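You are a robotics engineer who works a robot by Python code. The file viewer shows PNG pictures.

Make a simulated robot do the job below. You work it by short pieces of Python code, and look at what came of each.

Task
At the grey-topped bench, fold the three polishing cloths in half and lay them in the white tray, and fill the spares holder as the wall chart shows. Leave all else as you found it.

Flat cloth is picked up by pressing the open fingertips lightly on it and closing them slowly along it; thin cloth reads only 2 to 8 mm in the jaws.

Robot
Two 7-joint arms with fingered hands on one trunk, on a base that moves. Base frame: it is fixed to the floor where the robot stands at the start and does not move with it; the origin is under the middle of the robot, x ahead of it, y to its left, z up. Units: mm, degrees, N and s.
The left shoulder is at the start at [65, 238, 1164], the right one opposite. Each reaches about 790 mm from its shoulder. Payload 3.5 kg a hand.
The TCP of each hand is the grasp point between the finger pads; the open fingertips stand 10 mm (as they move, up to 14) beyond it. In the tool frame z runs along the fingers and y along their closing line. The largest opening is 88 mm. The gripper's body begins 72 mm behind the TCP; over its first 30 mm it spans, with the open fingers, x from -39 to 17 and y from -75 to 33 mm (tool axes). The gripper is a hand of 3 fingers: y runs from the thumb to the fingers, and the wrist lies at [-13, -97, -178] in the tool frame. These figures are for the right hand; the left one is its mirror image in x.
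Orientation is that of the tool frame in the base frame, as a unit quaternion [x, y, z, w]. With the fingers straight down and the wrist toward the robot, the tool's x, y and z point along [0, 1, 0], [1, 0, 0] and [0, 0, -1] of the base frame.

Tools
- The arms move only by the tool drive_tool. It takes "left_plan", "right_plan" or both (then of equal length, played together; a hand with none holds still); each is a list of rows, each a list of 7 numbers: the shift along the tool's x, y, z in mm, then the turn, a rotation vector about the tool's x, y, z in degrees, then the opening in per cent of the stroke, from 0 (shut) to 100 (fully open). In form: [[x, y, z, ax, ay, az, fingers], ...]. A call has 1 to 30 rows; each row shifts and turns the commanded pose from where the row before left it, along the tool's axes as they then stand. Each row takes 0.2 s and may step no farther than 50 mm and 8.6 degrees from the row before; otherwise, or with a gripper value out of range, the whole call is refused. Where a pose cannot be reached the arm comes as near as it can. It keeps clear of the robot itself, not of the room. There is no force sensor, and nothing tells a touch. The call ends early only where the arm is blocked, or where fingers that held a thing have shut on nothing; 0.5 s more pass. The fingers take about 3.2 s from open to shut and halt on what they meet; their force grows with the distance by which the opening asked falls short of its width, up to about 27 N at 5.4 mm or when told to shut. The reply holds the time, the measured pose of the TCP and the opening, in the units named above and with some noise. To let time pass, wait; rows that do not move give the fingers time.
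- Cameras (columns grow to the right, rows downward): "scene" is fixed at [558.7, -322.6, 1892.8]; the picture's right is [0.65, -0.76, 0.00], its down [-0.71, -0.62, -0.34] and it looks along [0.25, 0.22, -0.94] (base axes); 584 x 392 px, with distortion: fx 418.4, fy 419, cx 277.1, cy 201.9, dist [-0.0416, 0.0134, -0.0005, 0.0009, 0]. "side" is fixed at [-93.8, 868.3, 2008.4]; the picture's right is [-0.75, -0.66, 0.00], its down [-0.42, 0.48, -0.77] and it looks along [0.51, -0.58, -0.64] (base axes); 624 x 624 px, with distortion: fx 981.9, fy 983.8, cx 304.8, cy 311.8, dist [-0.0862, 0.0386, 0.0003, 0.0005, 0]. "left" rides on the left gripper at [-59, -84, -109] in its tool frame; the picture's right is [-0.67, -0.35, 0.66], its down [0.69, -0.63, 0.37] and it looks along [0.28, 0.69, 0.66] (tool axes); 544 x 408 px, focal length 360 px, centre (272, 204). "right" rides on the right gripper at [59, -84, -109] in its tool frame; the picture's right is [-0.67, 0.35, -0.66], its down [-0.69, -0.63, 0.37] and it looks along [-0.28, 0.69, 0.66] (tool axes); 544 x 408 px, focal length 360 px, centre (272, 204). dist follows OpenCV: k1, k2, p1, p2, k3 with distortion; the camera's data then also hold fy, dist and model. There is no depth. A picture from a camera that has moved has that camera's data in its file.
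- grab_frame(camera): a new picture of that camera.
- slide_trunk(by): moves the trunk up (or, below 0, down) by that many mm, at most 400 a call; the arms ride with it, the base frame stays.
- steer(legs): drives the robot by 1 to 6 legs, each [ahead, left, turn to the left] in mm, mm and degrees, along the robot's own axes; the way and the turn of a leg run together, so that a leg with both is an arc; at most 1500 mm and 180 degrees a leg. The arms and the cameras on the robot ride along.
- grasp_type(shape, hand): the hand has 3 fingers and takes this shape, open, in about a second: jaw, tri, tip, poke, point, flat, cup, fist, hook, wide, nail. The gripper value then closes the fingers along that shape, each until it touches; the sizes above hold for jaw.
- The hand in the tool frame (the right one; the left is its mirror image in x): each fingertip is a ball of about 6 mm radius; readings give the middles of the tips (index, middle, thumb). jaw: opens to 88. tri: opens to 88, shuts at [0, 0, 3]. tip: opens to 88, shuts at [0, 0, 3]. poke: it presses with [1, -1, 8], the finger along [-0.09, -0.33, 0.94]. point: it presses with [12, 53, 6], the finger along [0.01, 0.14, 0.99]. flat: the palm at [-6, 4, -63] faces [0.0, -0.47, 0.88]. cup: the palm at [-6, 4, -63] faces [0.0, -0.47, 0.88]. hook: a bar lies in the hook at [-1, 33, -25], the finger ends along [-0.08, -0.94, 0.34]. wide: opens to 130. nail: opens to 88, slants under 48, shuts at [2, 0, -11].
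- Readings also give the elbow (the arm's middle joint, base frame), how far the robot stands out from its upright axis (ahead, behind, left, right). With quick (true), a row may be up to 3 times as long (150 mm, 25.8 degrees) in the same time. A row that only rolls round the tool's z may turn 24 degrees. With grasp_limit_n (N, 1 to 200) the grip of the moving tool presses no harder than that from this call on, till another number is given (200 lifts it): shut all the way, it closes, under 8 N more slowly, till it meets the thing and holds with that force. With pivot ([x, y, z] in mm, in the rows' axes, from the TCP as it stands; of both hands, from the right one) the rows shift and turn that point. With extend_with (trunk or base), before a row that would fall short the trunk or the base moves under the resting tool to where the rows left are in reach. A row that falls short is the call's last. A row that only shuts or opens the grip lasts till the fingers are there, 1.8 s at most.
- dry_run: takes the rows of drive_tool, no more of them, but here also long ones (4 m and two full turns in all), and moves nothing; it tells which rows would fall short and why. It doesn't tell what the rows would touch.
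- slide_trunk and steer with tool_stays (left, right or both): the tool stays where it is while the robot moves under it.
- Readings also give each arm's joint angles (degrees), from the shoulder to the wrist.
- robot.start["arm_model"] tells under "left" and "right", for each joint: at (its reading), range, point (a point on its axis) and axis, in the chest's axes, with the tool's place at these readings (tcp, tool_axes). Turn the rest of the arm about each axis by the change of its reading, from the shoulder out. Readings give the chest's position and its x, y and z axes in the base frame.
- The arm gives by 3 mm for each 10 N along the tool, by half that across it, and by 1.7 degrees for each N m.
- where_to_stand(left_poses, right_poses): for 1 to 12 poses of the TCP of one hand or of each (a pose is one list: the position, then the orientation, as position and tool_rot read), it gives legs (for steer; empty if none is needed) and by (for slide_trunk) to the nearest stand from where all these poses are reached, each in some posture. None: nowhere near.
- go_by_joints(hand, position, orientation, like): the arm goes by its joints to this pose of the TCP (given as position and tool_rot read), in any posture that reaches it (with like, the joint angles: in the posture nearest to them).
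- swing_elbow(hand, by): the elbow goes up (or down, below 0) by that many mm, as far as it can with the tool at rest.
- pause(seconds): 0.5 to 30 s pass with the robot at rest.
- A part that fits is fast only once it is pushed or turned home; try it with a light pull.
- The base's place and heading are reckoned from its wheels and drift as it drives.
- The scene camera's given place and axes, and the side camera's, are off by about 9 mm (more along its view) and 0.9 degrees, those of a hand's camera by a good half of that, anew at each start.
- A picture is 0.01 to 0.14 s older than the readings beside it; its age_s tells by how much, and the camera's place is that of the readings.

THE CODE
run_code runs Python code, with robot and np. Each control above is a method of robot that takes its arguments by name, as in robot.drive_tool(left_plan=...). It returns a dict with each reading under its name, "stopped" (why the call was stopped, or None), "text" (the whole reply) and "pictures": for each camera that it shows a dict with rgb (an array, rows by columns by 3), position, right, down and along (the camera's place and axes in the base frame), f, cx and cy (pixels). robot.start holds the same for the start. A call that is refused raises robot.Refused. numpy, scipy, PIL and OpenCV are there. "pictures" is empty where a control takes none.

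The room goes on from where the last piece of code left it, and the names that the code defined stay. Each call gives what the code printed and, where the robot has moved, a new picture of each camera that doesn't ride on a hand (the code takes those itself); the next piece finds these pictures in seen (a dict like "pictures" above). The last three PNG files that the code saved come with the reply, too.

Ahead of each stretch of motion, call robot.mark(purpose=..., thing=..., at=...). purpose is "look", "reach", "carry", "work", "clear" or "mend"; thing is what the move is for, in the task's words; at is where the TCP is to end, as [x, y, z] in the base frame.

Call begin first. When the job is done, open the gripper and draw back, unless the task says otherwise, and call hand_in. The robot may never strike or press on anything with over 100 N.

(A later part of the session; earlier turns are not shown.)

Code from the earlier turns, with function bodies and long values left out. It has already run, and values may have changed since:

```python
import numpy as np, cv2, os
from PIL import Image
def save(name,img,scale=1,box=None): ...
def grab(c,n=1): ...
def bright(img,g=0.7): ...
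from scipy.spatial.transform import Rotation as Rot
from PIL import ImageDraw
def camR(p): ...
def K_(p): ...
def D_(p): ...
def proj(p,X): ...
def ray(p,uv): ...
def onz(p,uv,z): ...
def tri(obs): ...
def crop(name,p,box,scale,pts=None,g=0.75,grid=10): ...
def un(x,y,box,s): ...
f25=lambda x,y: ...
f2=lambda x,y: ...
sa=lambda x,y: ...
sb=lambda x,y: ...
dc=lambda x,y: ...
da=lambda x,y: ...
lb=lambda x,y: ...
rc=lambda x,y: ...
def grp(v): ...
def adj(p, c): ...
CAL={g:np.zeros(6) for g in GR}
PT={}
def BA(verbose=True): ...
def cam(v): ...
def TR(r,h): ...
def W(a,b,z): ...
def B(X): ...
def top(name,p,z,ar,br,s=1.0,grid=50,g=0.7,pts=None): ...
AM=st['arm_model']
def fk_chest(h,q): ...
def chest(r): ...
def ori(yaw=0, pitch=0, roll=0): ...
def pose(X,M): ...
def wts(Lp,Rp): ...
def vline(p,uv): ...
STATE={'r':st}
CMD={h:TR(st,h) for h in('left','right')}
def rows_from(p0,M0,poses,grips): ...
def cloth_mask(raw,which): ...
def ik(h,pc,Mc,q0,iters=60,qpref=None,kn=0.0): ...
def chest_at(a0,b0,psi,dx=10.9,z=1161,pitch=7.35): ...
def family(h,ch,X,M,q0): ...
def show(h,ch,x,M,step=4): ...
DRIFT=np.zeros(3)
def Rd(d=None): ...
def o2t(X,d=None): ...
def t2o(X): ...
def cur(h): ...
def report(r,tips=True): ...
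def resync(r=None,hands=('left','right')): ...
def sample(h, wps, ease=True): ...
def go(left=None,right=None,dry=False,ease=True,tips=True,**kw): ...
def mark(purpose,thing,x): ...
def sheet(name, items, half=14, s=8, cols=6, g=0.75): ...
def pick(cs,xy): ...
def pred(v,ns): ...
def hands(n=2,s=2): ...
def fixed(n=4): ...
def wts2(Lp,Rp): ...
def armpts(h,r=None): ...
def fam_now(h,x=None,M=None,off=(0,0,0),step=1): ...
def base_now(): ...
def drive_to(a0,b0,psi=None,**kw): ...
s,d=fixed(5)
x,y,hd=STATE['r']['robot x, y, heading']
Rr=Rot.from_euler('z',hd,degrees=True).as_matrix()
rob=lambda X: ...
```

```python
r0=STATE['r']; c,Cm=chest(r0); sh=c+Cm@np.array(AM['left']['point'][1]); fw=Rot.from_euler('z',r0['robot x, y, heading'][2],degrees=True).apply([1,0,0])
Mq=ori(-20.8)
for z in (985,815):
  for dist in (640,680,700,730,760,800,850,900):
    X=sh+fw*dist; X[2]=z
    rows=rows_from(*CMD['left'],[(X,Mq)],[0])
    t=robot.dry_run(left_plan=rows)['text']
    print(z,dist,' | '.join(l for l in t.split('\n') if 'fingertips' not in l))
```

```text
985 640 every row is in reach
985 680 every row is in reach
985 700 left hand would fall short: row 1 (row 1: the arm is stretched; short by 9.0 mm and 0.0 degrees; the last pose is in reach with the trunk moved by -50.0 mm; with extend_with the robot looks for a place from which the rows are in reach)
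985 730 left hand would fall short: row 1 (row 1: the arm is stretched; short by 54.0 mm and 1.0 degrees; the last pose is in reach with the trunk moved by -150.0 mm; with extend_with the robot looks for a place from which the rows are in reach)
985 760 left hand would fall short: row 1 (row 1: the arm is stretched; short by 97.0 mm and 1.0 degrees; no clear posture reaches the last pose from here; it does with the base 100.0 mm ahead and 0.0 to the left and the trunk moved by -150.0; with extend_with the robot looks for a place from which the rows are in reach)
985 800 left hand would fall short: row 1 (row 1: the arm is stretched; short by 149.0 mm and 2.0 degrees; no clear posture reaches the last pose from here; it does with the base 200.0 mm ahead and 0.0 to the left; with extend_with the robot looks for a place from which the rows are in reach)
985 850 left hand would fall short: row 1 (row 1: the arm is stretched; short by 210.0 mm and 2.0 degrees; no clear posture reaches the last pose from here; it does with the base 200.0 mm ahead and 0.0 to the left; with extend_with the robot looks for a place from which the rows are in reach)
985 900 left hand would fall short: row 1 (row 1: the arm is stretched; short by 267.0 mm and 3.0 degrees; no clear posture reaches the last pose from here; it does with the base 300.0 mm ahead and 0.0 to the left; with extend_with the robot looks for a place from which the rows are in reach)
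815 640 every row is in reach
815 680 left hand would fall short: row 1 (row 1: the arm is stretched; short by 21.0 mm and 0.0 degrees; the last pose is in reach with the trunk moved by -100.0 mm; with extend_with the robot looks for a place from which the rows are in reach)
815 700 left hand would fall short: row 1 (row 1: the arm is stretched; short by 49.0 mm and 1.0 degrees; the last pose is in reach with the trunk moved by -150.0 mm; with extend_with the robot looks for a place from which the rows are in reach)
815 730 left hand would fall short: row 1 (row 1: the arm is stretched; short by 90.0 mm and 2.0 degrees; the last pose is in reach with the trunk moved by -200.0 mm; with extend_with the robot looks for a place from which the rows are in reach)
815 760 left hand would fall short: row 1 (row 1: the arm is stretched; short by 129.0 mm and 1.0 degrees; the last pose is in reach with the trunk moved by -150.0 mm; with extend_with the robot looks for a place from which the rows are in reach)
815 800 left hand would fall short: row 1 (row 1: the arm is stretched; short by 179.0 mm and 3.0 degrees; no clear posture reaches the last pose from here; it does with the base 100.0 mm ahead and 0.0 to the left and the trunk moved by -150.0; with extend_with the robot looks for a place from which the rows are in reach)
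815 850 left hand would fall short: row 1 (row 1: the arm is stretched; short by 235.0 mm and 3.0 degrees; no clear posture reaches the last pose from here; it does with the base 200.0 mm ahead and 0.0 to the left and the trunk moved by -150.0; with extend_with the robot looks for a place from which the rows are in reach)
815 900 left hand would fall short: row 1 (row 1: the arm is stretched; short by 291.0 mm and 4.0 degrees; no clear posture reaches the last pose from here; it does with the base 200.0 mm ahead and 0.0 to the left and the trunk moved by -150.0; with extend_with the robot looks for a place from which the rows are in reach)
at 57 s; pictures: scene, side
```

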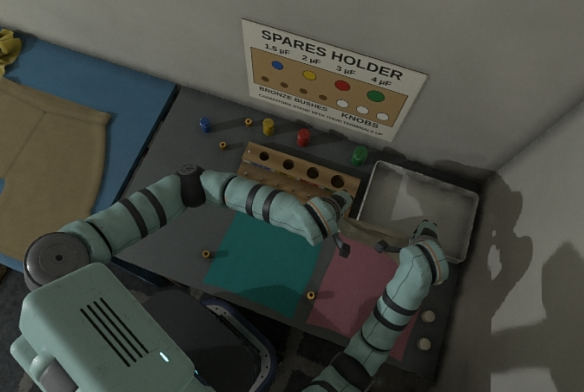

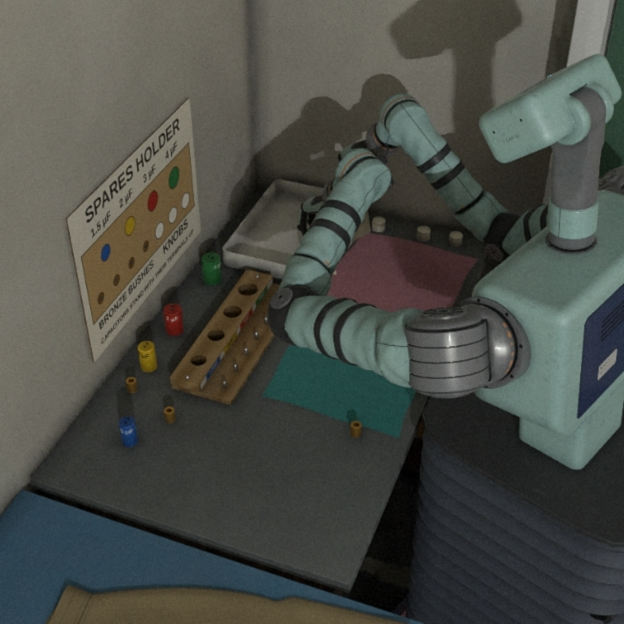

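```python
resync()
mark('carry','beige polishing cloth',(810,-714,965))
r=robot.slide_trunk(by=-100,tool_stays='both'); report(r,False)
print(r['chest position'],r['chest axes'],r['trunk travel left (down, up)'],r['robot x, y, heading'])
print(armpts('right').round(0));print(armpts('left').round(0))
```

```text
t 59.2 stopped None base [ 241.7 -278.7] -20.8 chest [ 288. -295. 1054.] out [650.0, 240.0, 300.0, 330.0]
  left [ 726.5 -514.5  966.5] err [-1.1  1.3  1.8] [-0.2 -0.1 -0. ] w 1.3 el [ 697. -227. 1018.] q [  94   19  -46   95  104 -154  142]
  right [ 727.2 -699.6  967.2] err [0.6 1.  1.4] [-0.2 -0.2  0. ] w 4.1 el [ 483. -663.  900.] q [  68   18   11  103   89 -165   80]
[373.6, -175.2, 1054.4] [[0.9647, -0.0056, -0.2634], [0.0059, 1.0, 0.0004], [0.2634, -0.002, 0.9647]] [-138.0, 317.0] [324.3, -175.8, -0.2]
[[ 260. -470. 1046.]
 [ 256. -537. 1052.]
 [ 320. -574.  999.]
 [ 484. -664.  899.]
 [ 546. -679.  971.]
 [ 627. -685. 1147.]
 [ 659. -693. 1103.]]
[[ 383. -146. 1046.]
 [ 428.  -98. 1060.]
 [ 511. -129. 1044.]
 [ 698. -227. 1018.]
 [ 695. -315. 1056.]
 [ 633. -476. 1147.]
 [ 665. -484. 1103.]]
at 59 s; pictures: scene, side
```

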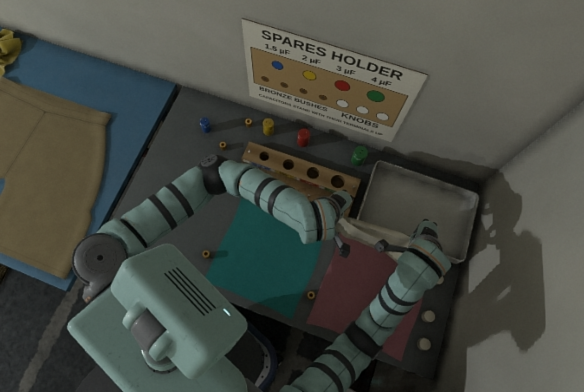

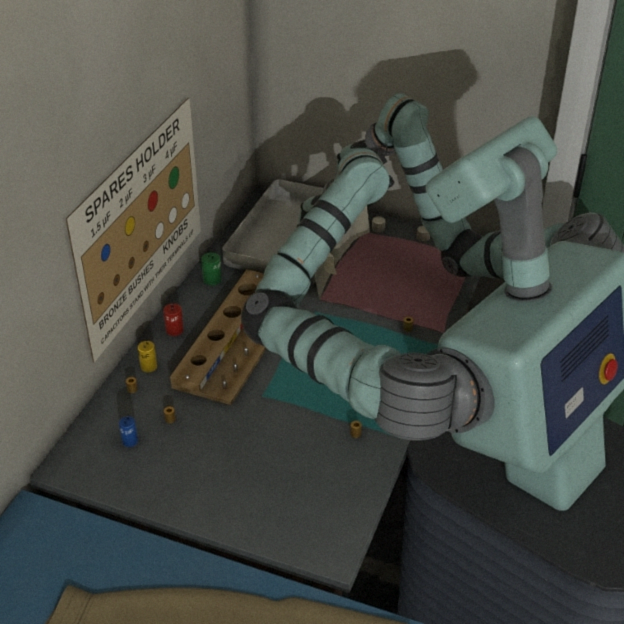

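```python
def hcam(h,n=3):
    p=grab(h,n); q=adj(p,CAL[h]); q['odo']=dict(q); return todrift(q)
def todrift(q,d=None):
    o=q['odo']; q2=dict(o); Rm=Rd(d); q2['position']=o2t(o['position'],d)
    for k in('right','down','along'): q2[k]=Rm@np.array(o[k])
    q2['odo']=o; return q2
STATIC=['h1','h2','h3','h4','scrL','scrR','cB','cY','cR','cG','bush1','bush2','bush3','bush4','knob1','knob2','knob3','chBL','chBR','chTL','chTR','tFL','tFR','tNL','tNR','pFL','pFR','pNL','pNR']
def overlay(name,p,s=2,names=None,extra=None,g=0.7):
    im=Image.fromarray(bright(p['rgb'],g)).resize((int(p['rgb'].shape[1]*s),int(p['rgb'].shape[0]*s)),Image.BICUBIC); dr=ImageDraw.Draw(im); vis=[]
    items=[(n,PT[n]) for n in (STATIC if names is None else names)]+[('',x) for x in (extra or [])]
    for n,X in items:
        if (X-p['position'])@camR(p)[2]<20: continue
        u,v=proj(p,X)[0]
        if 0<u<p['rgb'].shape[1] and 0<v<p['rgb'].shape[0]:
            x,y=(u+.5)*s,(v+.5)*s; dr.ellipse([x-2,y-2,x+2,y+2],fill=(255,0,255)); dr.text((x+4,y-4),n,fill=(255,255,0)); vis.append(n)
    im.save(name); return vis
TRAY=[W(a,b,838) for a in (761,957) for b in np.linspace(-590,-850,8)]+[W(a,b,838) for b in (-576,-865) for a in np.linspace(775,945,6)]
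A_=hcam('left');B_=hcam('right')
print(overlay('a.png',A_,extra=TRAY),overlay('b.png',B_,extra=TRAY))
```

```text
['h2', 'h3', 'h4', 'scrR', 'cY', 'cR', 'cG', 'chBL', 'chBR', 'tFR', 'pFL', '', '', '', '', '', '', '', '', '', '', '', '', '', '', ''] ['knob1', 'pFR', '', '', '', '', '', '', '', '', '', '', '', '', '', '', '', '', '', '', '', '', '', '', '', '', '', '']
at 59 s; pictures: a.png, b.png
```

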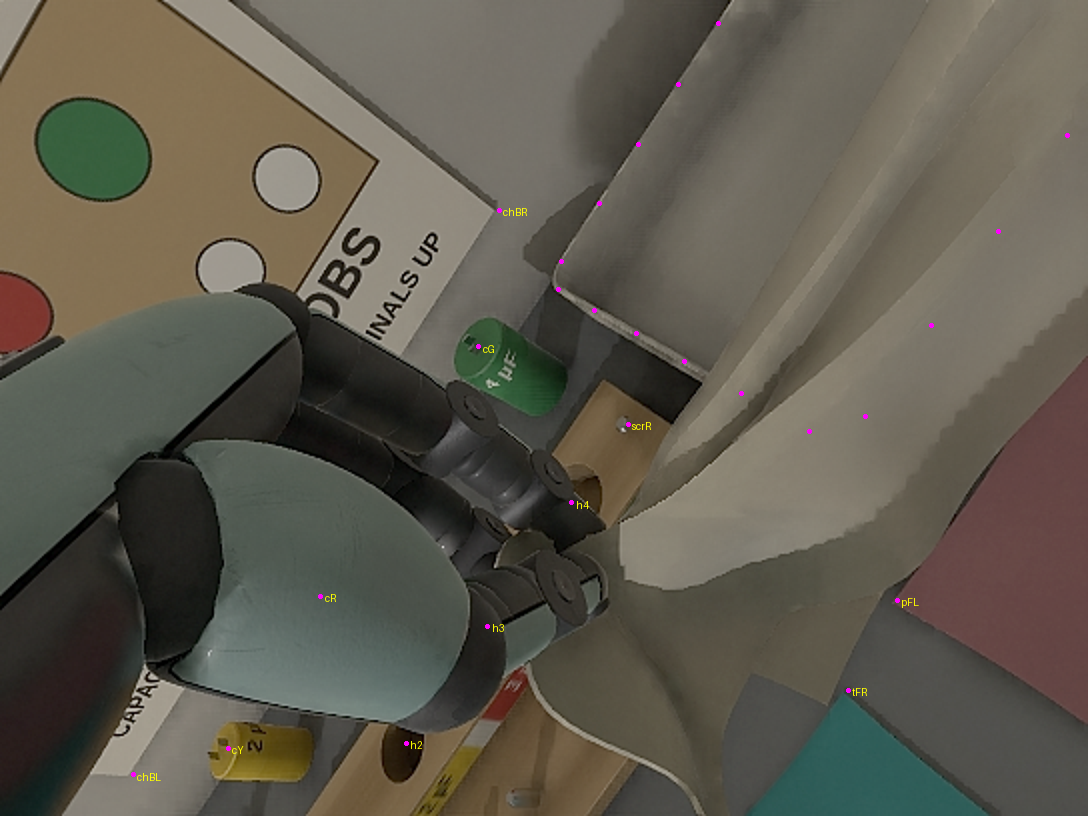

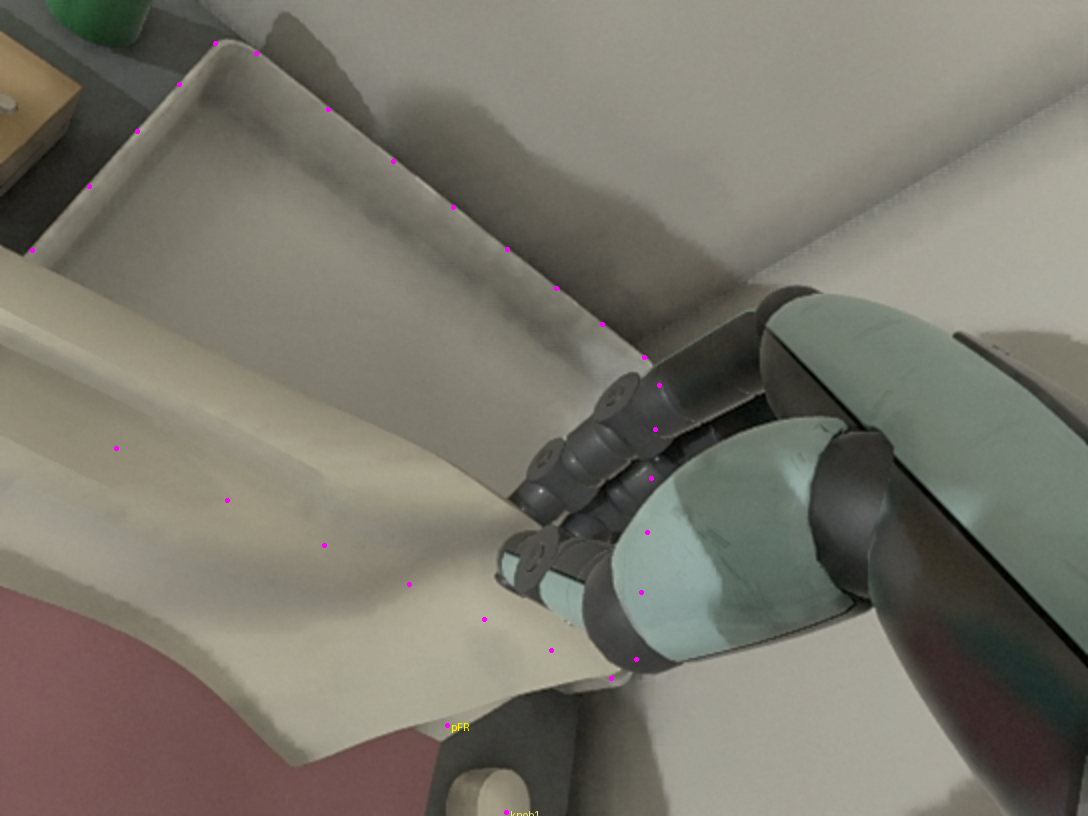

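```python
resync()
Mt=ori(-18)
lw=[(7,(812,-520,965),Mt,0)];rw=[(7,(812,-705,965),Mt,0)]
go(lw,rw,dry=True)
r=go(lw,rw,tips=False)
def seg_d(p,q,c):
    p,q,c=[np.array(v,float)[:2] for v in(p,q,c)]; t=np.clip((c-p)@(q-p)/((q-p)@(q-p)),0,1); return np.linalg.norm(p+t*(q-p)-c)
def door_clear(P):
    return round(min(seg_d(P[i],P[j],c) for i,j in((1,3),(3,5)) for c in((362,-757),(305,-757))),0)
P=armpts('right')+[-3,-101,0]; print(P.round(0),door_clear(P))
fam_now('right',off=(-3,-101,0))
```

```text
left max step 18.2 0.6
right max step 18.1 0.6
every row is in reach
t 61.3 stopped None base [ 241.7 -278.7] -20.8 chest [ 289. -296. 1053.] out [730.0, 240.0, 300.0, 340.0]
  left [ 812.3 -520.3  964.2] err [ 0.3 -0.3 -0.8] [0.1 0.2 0.4] w 1.3 el [ 700. -221. 1015.] q [  93   19  -40   80   82 -131  108]
  right [ 810.6 -705.   964.8] err [-1.4  0.  -0.2] [ 0.2 -0.1  0.2] w 4.1 el [ 505. -672.  945.] q [  77   22    2   81   64 -130   59]
[[ 258. -571. 1044.]
 [ 256. -638. 1053.]
 [ 326. -679. 1013.]
 [ 504. -774.  945.]
 [ 583. -787.  998.]
 [ 708. -788. 1146.]
 [ 740. -798. 1102.]] 54.0
   q [ 129.   58. -115.   81.  110.  -54.   62.] el [ 437. -839. 1202.] wr [ 713. -788. 1143.]
   q [ 124.   60. -107.   81.  106.  -59.   64.] el [ 436. -850. 1186.] wr [ 713. -788. 1143.]
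   q [119.  61. -98.  81. 103. -64.  65.] el [ 436. -859. 1168.] wr [ 713. -788. 1143.]
   q [114.  61. -89.  81. 101. -70.  66.] el [ 436. -866. 1150.] wr [ 713. -788. 1143.]
   q [108.  61. -80.  81.  98. -75.  67.] el [ 438. -871. 1131.] wr [ 713. -788. 1143.]
   q [103.  60. -72.  81.  96. -81.  68.] el [ 441. -874. 1111.] wr [ 713. -788. 1143.]
   q [ 98.  58. -63.  80.  94. -86.  68.] el [ 444. -874. 1090.] wr [ 713. -788. 1143.]
   q [ 93.  56. -54.  80.  91. -92.  69.] el [ 449. -873. 1069.] wr [ 713. -788. 1143.]
   q [ 89.  52. -45.  80.  88. -98.  68.] el [ 454. -868. 1048.] wr [ 713. -788. 1143.]
   q [  85.   49.  -37.   80.   85. -104.   68.] el [ 461. -860. 1026.] wr [ 713. -788. 1143.]
   q [  82.   44.  -29.   80.   82. -110.   67.] el [ 468. -849. 1006.] wr [ 713. -788. 1143.]
   q [  80.   39.  -21.   79.   78. -115.   66.] el [ 477. -835.  986.] wr [ 713. -788. 1143.]
   q [  78.   34.  -13.   79.   74. -121.   64.] el [ 486. -817.  969.] wr [ 713. -788. 1143.]
   q [  77.   28.   -6.   79.   69. -125.   62.] el [ 495. -796.  956.] wr [ 713. -788. 1143.]
   q [  77.   22.    1.   79.   63. -129.   58.] el [ 505. -774.  946.] wr [ 713. -788. 1143.]
   q [  77.   17.    8.   79.   56. -131.   54.] el [ 513. -751.  940.] wr [ 713. -788. 1143.]
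   q [  78.   12.   15.   79.   49. -132.   49.] el [ 521. -729.  938.] wr [ 713. -788. 1143.]
   q [  80.    7.   21.   79.   42. -131.   43.] el [ 528. -708.  939.] wr [ 713. -788. 1143.]
   q [  81.    3.   27.   80.   35. -130.   38.] el [ 534. -688.  942.] wr [ 713. -788. 1143.]
   q [  83.   -0.   33.   80.   27. -128.   32.] el [ 538. -670.  948.] wr [ 713. -788. 1143.]
   q [  86.   -4.   38.   80.   20. -126.   26.] el [ 543. -653.  955.] wr [ 713. -788. 1143.]
   q [  88.   -7.   44.   80.   13. -123.   21.] el [ 546. -637.  964.] wr [ 713. -788. 1143.]
   q [  91.  -10.   51.   80.    6. -119.   15.] el [ 549. -622.  975.] wr [ 713. -788. 1143.]
   q [  95.  -12.   57.   80.   -1. -116.   10.] el [ 551. -609.  987.] wr [ 713. -788. 1143.]
   q [  98.  -14.   63.   80.   -7. -112.    5.] el [ 553. -597. 1000.] wr [ 713. -788. 1143.]
   q [ 102.  -15.   70.   81.  -14. -108.    0.] el [ 554. -586. 1014.] wr [ 713. -788. 1143.]
   q [ 106.  -16.   77.   81.  -20. -103.   -5.] el [ 554. -577. 1030.] wr [ 713. -788. 1143.]
   q [111. -17.  84.  81. -26. -99.  -9.] el [ 554. -569. 1046.] wr [ 713. -788. 1143.]
   q [115. -17.  91.  81. -32. -94. -13.] el [ 553. -563. 1063.] wr [ 713. -788. 1143.]
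at 61 s; pictures: scene, side
```

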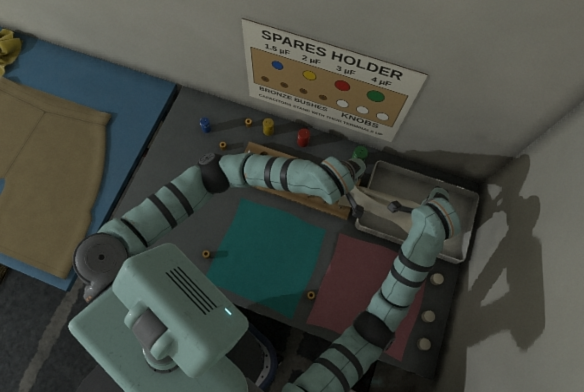

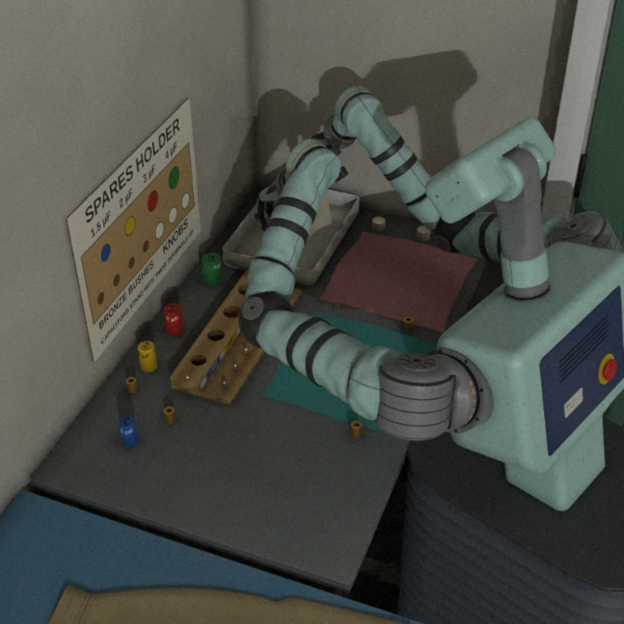

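```python
r=drive_to(239,-365)
resync()
P=armpts('right'); print(P.round(0),door_clear(P))
A_=hcam('left');B_=hcam('right')
overlay('a.png',A_,extra=TRAY);overlay('b.png',B_,extra=TRAY)
```

```text
t 64.0 stopped None base [ 235.3 -360.3] -20.9 chest [ 287. -383. 1053.] out [730.0, 240.0, 300.0, 340.0]
  left [ 809.7 -607.6  964.4] err [ 4.5 -5.  -0.6] [ 0.2  0.2 -0.1] w 1.3 el [ 697. -309. 1015.] q [  93   20  -40   80   82 -131  107]
  right [ 807.7 -792.5  964.5] err [ 2.9 -4.8 -0.5] [ 0.2 -0.1  0.3] w 4.1 el [ 502. -758.  945.] q [  77   22    2   80   64 -130   59]
[[ 258. -557. 1044.]
 [ 256. -624. 1053.]
 [ 326. -665. 1013.]
 [ 504. -759.  945.]
 [ 583. -773.  998.]
 [ 709. -774. 1146.]
 [ 740. -784. 1102.]] 66.0
at 64 s; pictures: scene, side, a.png, b.png
```

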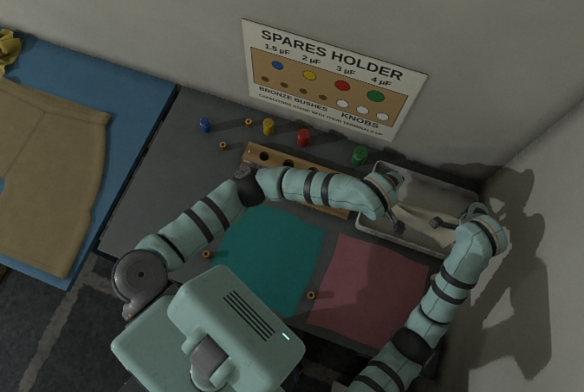

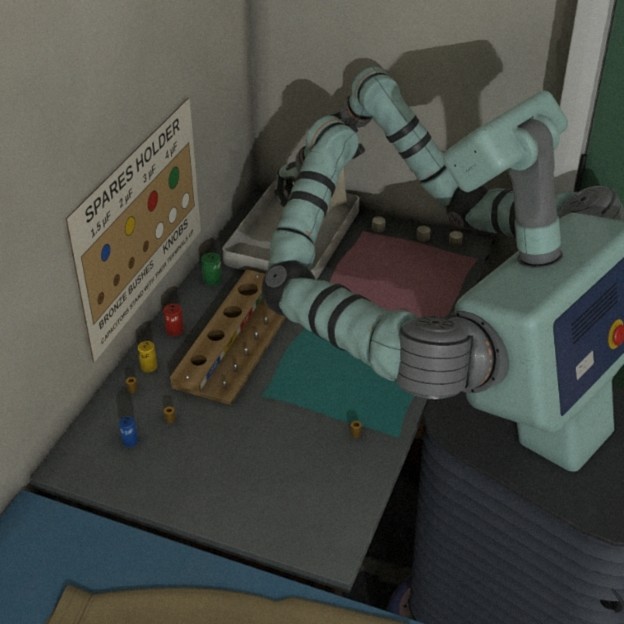

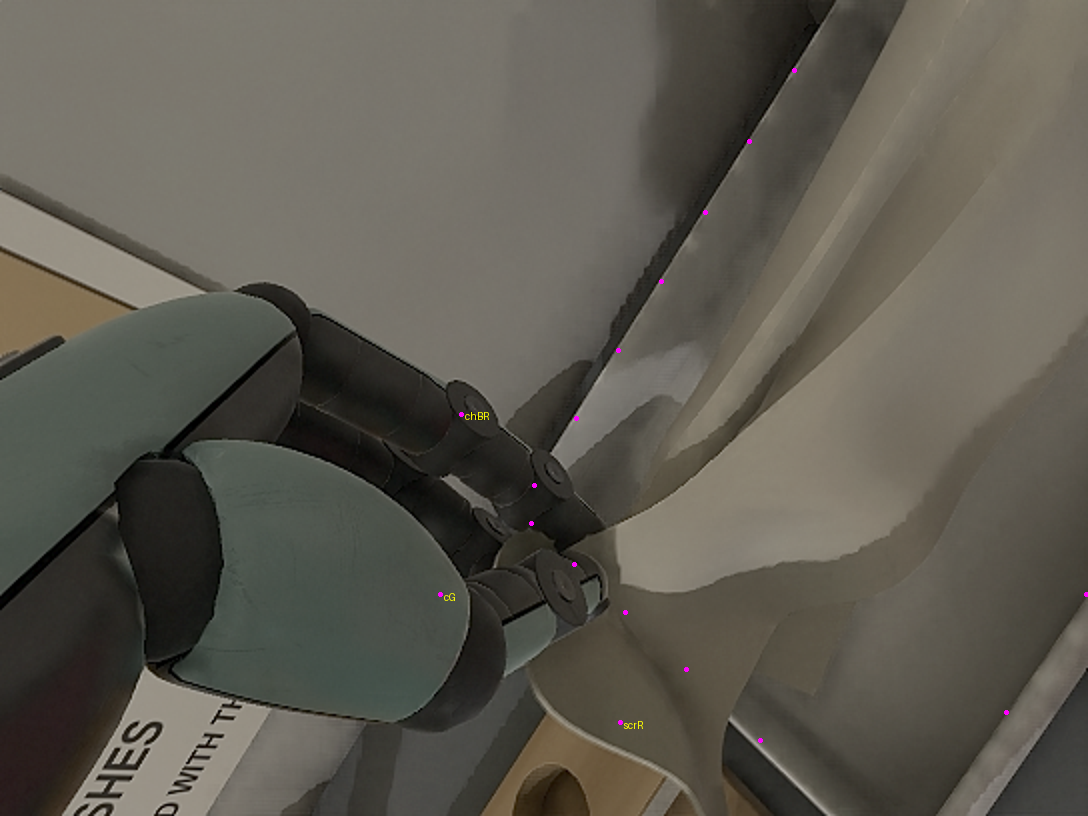

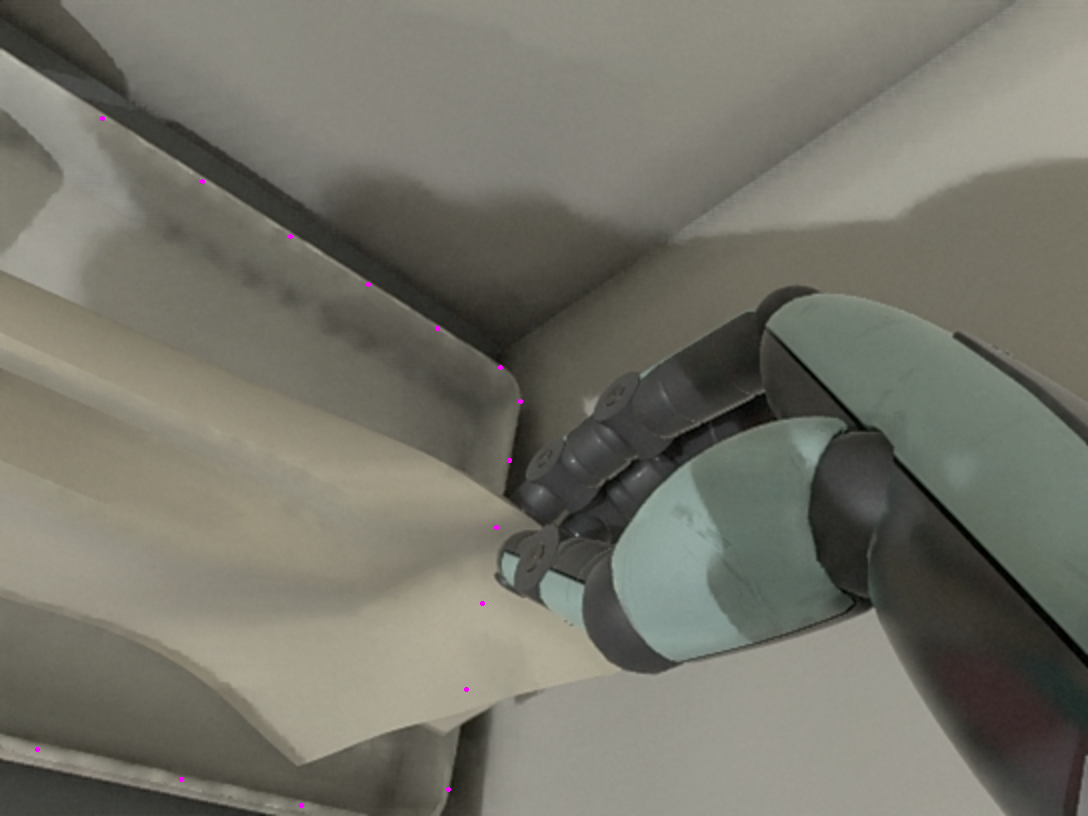

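```python
def ona(p,uv,a):
    d_=B(ray(p,uv)); o=B(p['position']); return o+d_*(a-o[0])/d_[0]
for aa in (800,810,820,830): print(aa,'FL',ona(A_,f2(815,693),aa).round(0),'FR',ona(B_,f2(445,733),aa).round(0),'NR',ona(B_,f2(415,724),aa).round(0))
s,d=fixed(3)
crop('a.png',s,(340,140,520,290),7,g=0.55)
crop('b.png',d,(210,90,400,300),6,g=0.55)
```

```text
800 FL [ 800. -600.  847.] FR [ 800. -883.  800.] NR [ 800. -868.  800.]
810 FL [ 810. -596.  820.] FR [ 810. -914.  751.] NR [ 810. -896.  751.]
820 FL [ 820. -591.  793.] FR [ 820. -945.  702.] NR [ 820. -925.  703.]
830 FL [ 830. -586.  766.] FR [ 830. -976.  654.] NR [ 830. -953.  654.]
at 65 s; pictures: a.png, b.png
```

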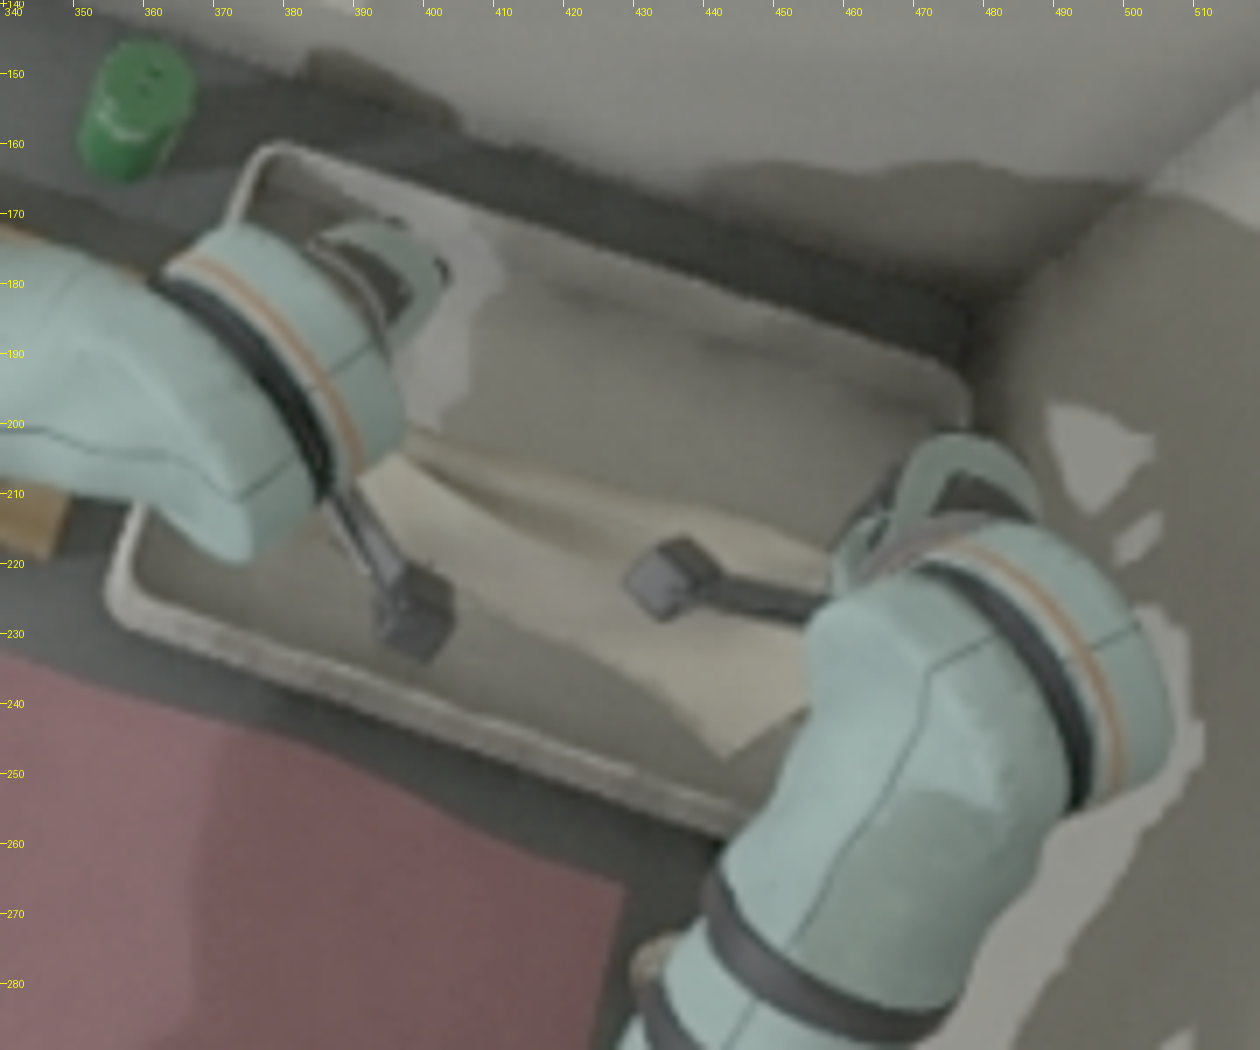

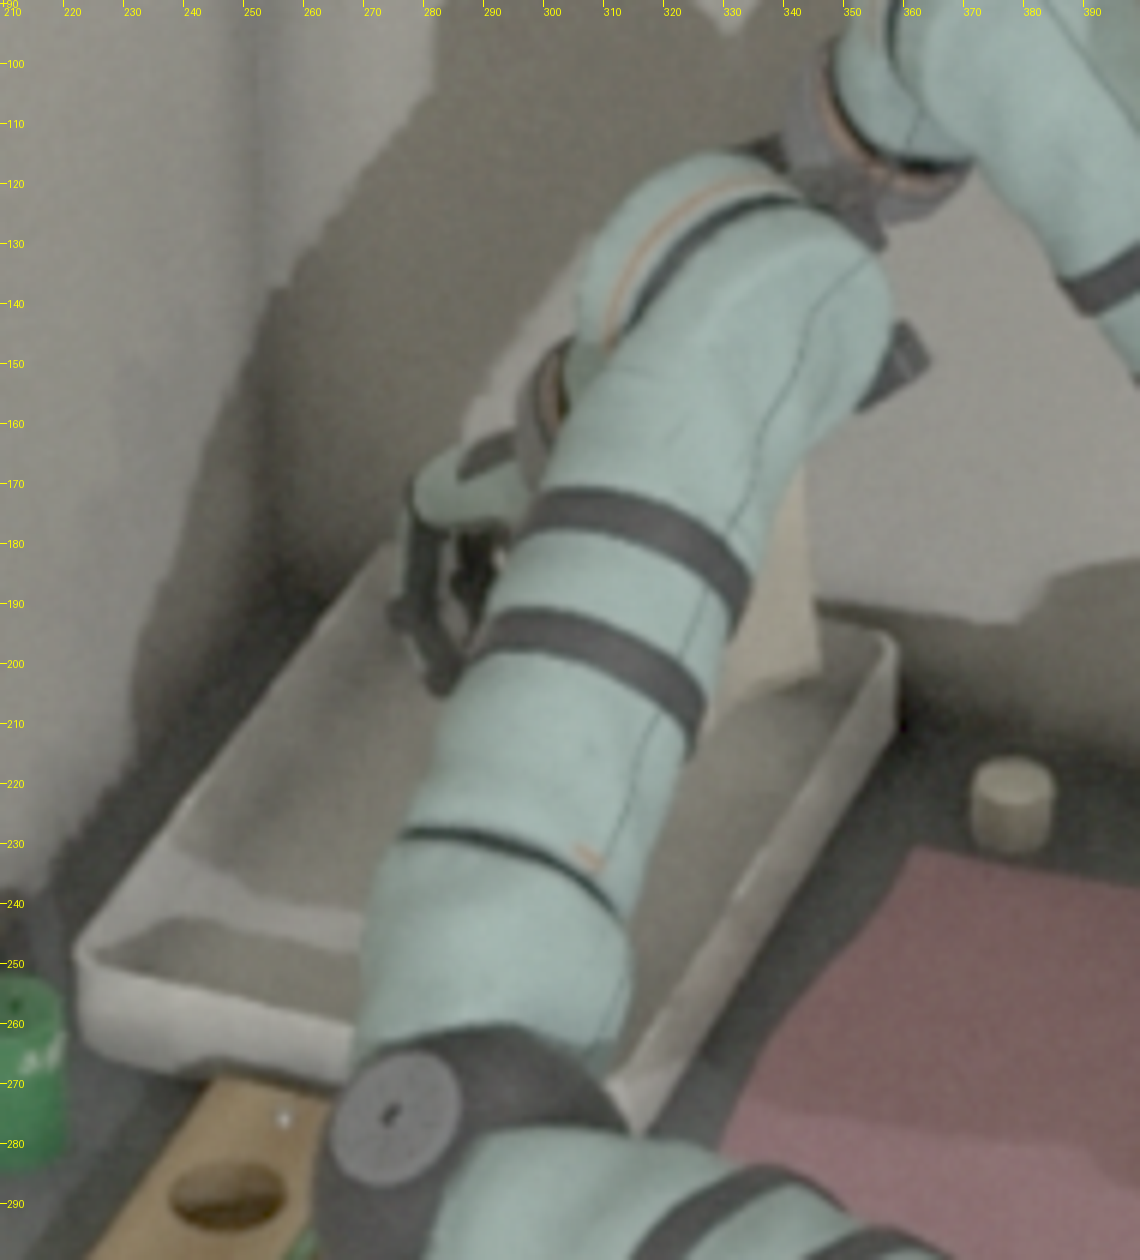

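```python
X,e=tri([(B_,f2(300,765)),(s,(443,247.5)),(d,(346,201))]); print(B(X),e)
path=[(4,806,926),(7,820,888),(10,846,853),(13,876,830),(16,897,821)]
lw=[(t,(a+1,-609,z),Mt,0) for t,a,z in path]; rw=[(t,(a,-794,z),Mt,0) for t,a,z in path]
go(lw,rw,dry=True)
def predict(h,wps,stepn=2):
    r=STATE['r']; c,Cm=chest(r); q=np.array(r[h+'_joint angles']); ps,_=sample(h,wps); out=[]
    p_,M_,_,_=fk_chest(h,q); p0,M0=TR(r,h); off=M0.T@(c+Cm@p_-p0)
    for i,(p,M) in enumerate(ps):
        q,e,pts=ik(h,Cm.T@(p+M@off-c),Cm.T@M,q,10)
        P=B(o2t(pts@Cm.T+c))
        if i%stepn==stepn-1 or i==len(ps)-1: print('  ',h,i+1,'e',round(e,1),q.round(0),'el',P[3].round(0),'wr',P[5].round(0),door_clear(P) if h=='right' else '')
predict('right',rw,4);predict('left',lw,4)
```

```text
[ 767.69 -798.56  862.72] [0.9423307128242455, 0.5754570657930013, 0.4726991890160745]
left max step 15.1 0.1
right max step 15.1 0.1
every row is in reach
   right 4 e 0.0 [  72.   22.    0.   82.   61. -125.   56.] el [ 490. -762.  920.] wr [ 707. -775. 1108.] 61.0
   right 8 e 0.0 [  69.   22.   -4.   76.   54. -110.   50.] el [ 484. -761.  908.] wr [ 729. -775. 1057.] 59.0
   right 12 e 0.0 [ 73.  21.  -9.  61.  47. -94.  43.] el [ 498. -752.  923.] wr [ 768. -775. 1017.] 68.0
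   right 16 e 0.0 [ 80.  19. -11.  45.  44. -82.  37.] el [ 518. -738.  953.] wr [ 798. -775. 1003.] 80.0
   left 4 e 0.0 [  89.   19.  -42.   82.   77. -127.  106.] el [ 697. -304.  990.] wr [ 717. -566. 1107.] 
   left 8 e 0.0 [  85.   19.  -45.   78.   68. -115.   99.] el [ 694. -296.  968.] wr [ 738. -566. 1056.] 
   left 12 e 0.0 [  84.   19.  -47.   68.   61. -101.   89.] el [ 692. -297.  963.] wr [ 777. -566. 1017.] 
   left 16 e 0.0 [ 86.  18. -48.  58.  58. -92.  81.] el [ 690. -305.  969.] wr [ 808. -566. 1002.]
at 65 s; pictures: scene, side
```

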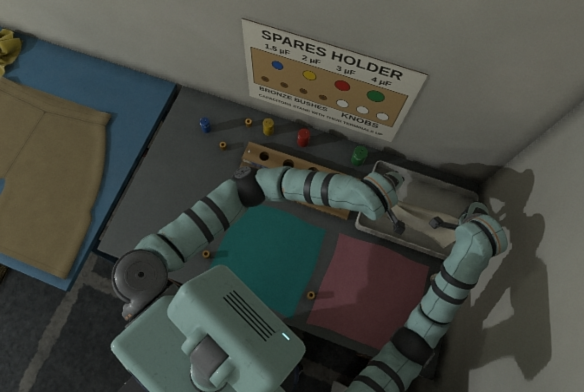

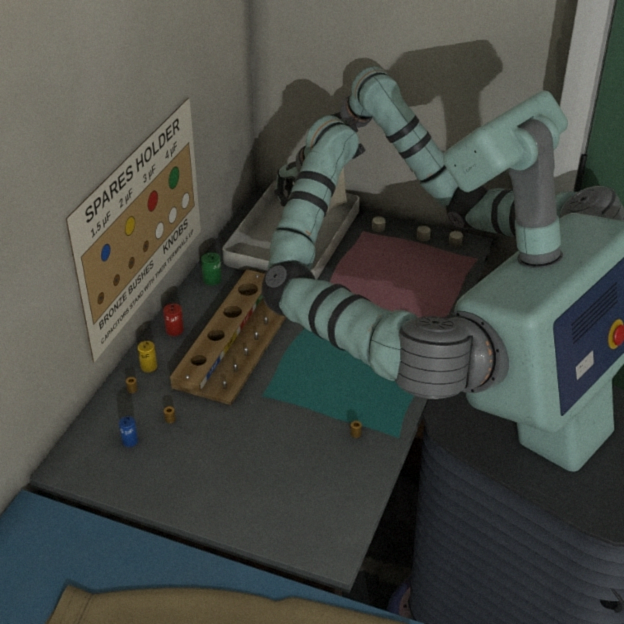

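```python
mark('carry','beige polishing cloth',(898,-701,821))
path=[(4,816,926),(7,830,888),(10,852,856)]
lw=[(t,(a+1,-609,z),Mt,0) for t,a,z in path]; rw=[(t,(a,-794,z),Mt,0) for t,a,z in path]
r=go(lw,rw,tips=False); print(door_clear(armpts('right')))
A_=hcam('left');B_=hcam('right')
overlay('a.png',A_,names=[],extra=TRAY);overlay('b.png',B_,names=[],extra=TRAY)
s,d=fixed(2); crop('c.png',s,(340,140,520,290),6,g=0.55)
```

```text
t 67.5 stopped None base [ 235.2 -360.2] -20.9 chest [ 287. -383. 1053.] out [770.0, 240.0, 310.0, 340.0]
  left [ 853.5 -609.1  856. ] err [ 0.5 -0.1  0. ] [-0.1 -0.3 -0.2] w 1.3 el [ 690. -295.  966.] q [  85   19  -45   72   63 -107   92]
  right [ 852.  -794.   855.8] err [ 0.  -0.  -0.2] [ 0.2 -0.1  0.2] w 4.1 el [ 491. -755.  919.] q [  72   22   -7   67   50 -101   46]
65.0
at 68 s; pictures: scene, side, a.png, b.png, c.png
```

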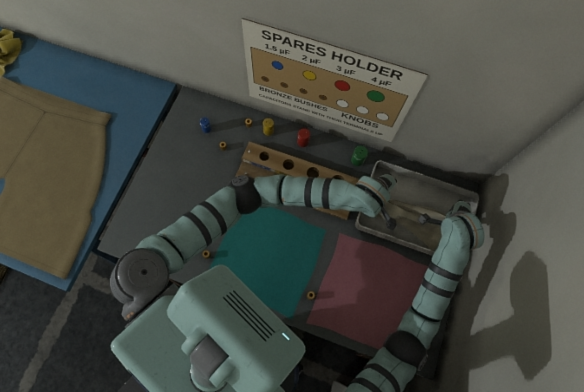

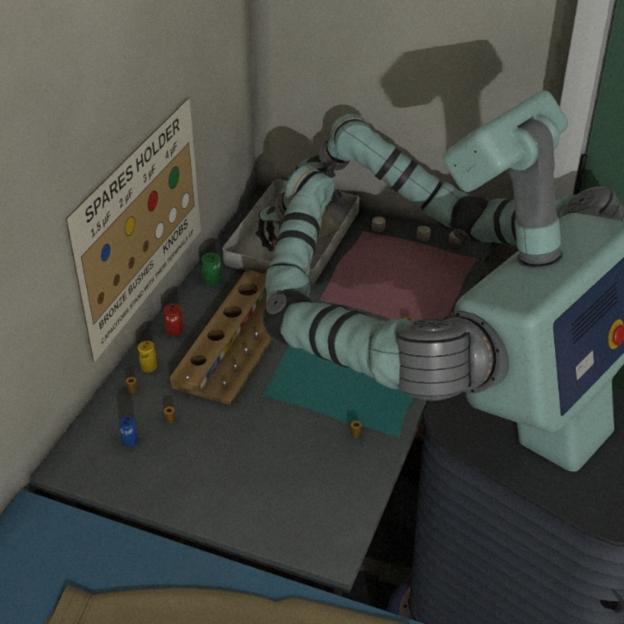

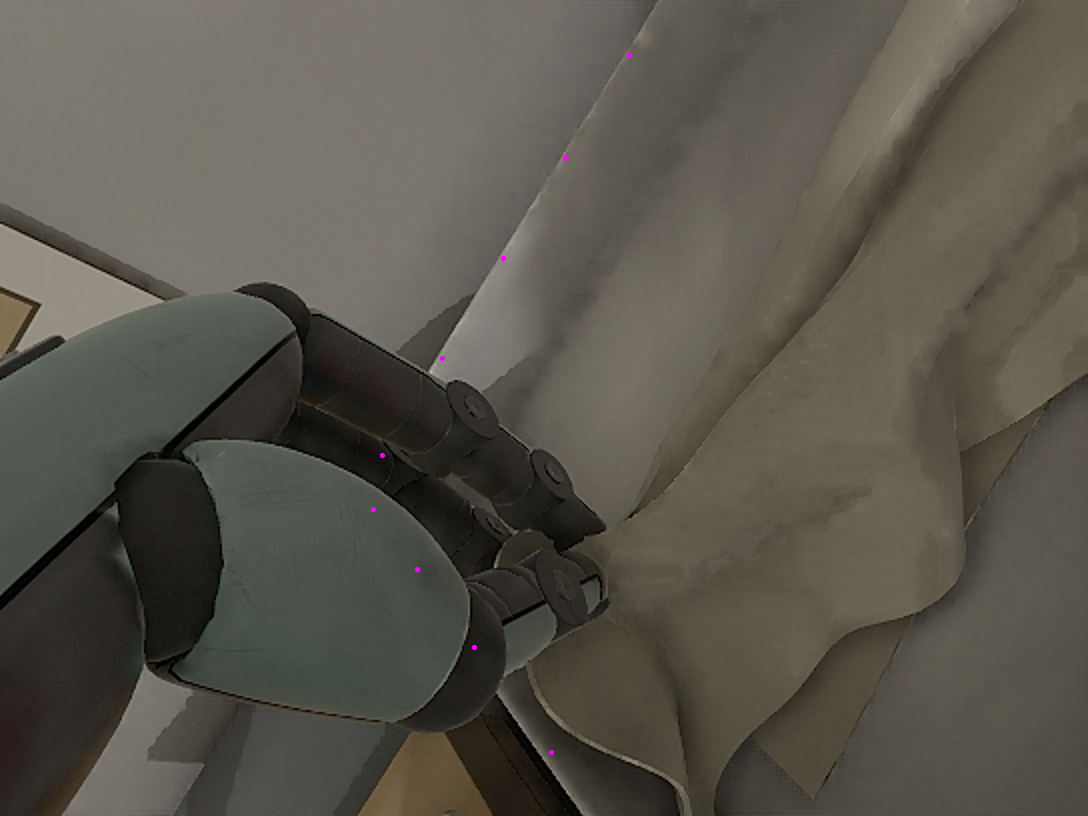

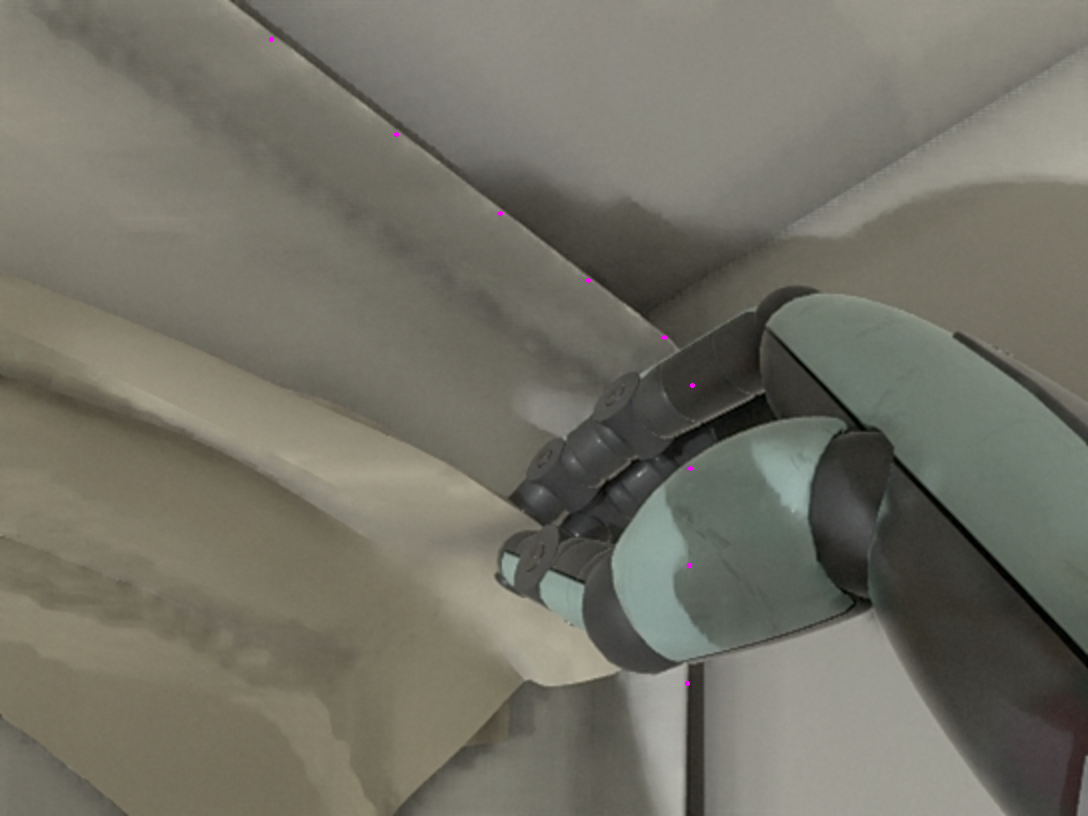

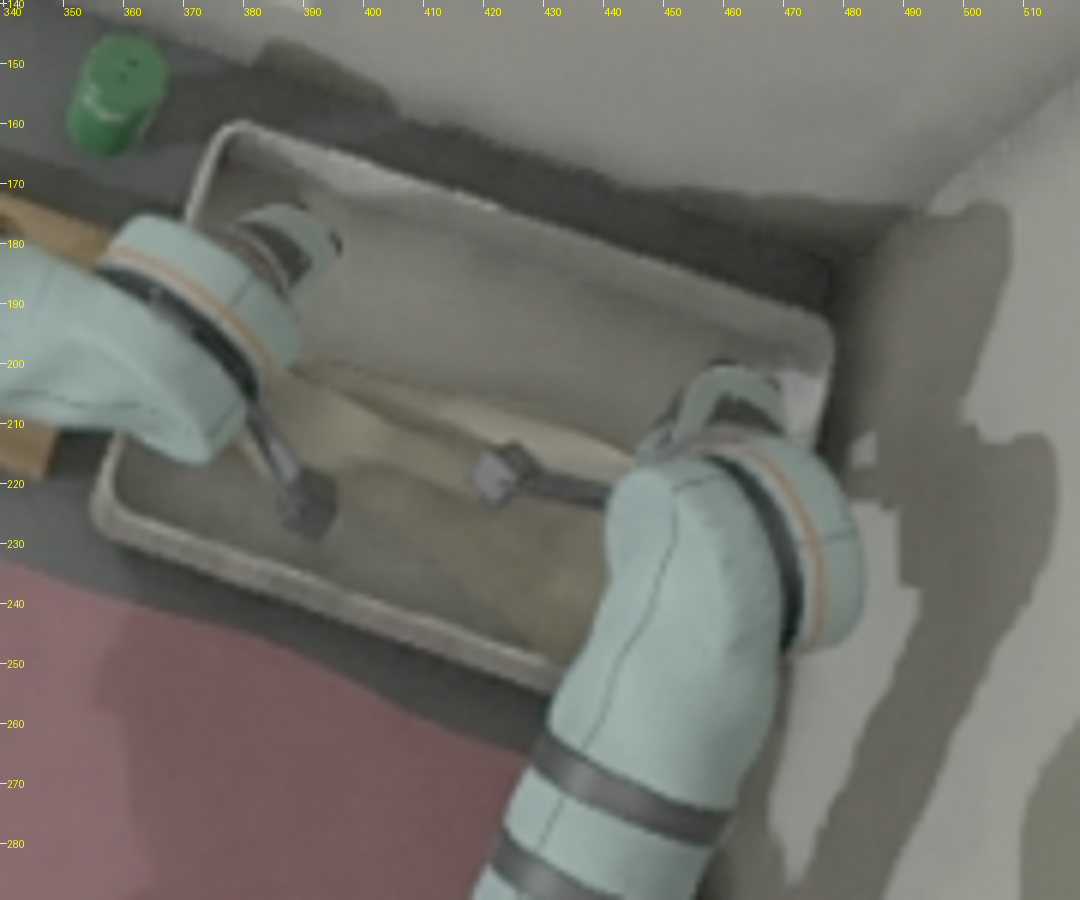

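```python
path=[(3,880,834),(7,903,821)]
lw=[(t,(a+1,-609,z),Mt,0) for t,a,z in path]; rw=[(t,(a,-794,z),Mt,0) for t,a,z in path]
go(lw,rw,dry=True)
r=go(lw,rw,tips=False)
A_=hcam('left');B_=hcam('right')
overlay('a.png',A_,names=[],extra=TRAY);overlay('b.png',B_,names=[],extra=TRAY)
s,d=fixed(2); top('c.png',s,805,(730,1000),(-900,-540),3,20,g=0.55)
```

```text
left max step 15.3 0.0
right max step 15.3 0.0
every row is in reach
t 70.1 stopped None base [ 235.2 -360.2] -20.9 chest [ 287. -383. 1053.] out [820.0, 240.0, 300.0, 310.0]
  left [ 903.8 -609.4  821.7] err [-0.2 -0.4  0.7] [-0.1 -0.2 -0.2] w 1.3 el [ 687. -307.  972.] q [ 86  17 -47  56  57 -90  79]
  right [ 902.7 -794.7  821.5] err [-0.3 -0.7  0.5] [ 0.2 -0.1  0.2] w 3.9 el [ 520. -733.  962.] q [ 82  19 -11  41  43 -79  35]
at 70 s; pictures: scene, side, a.png, b.png, c.png
```

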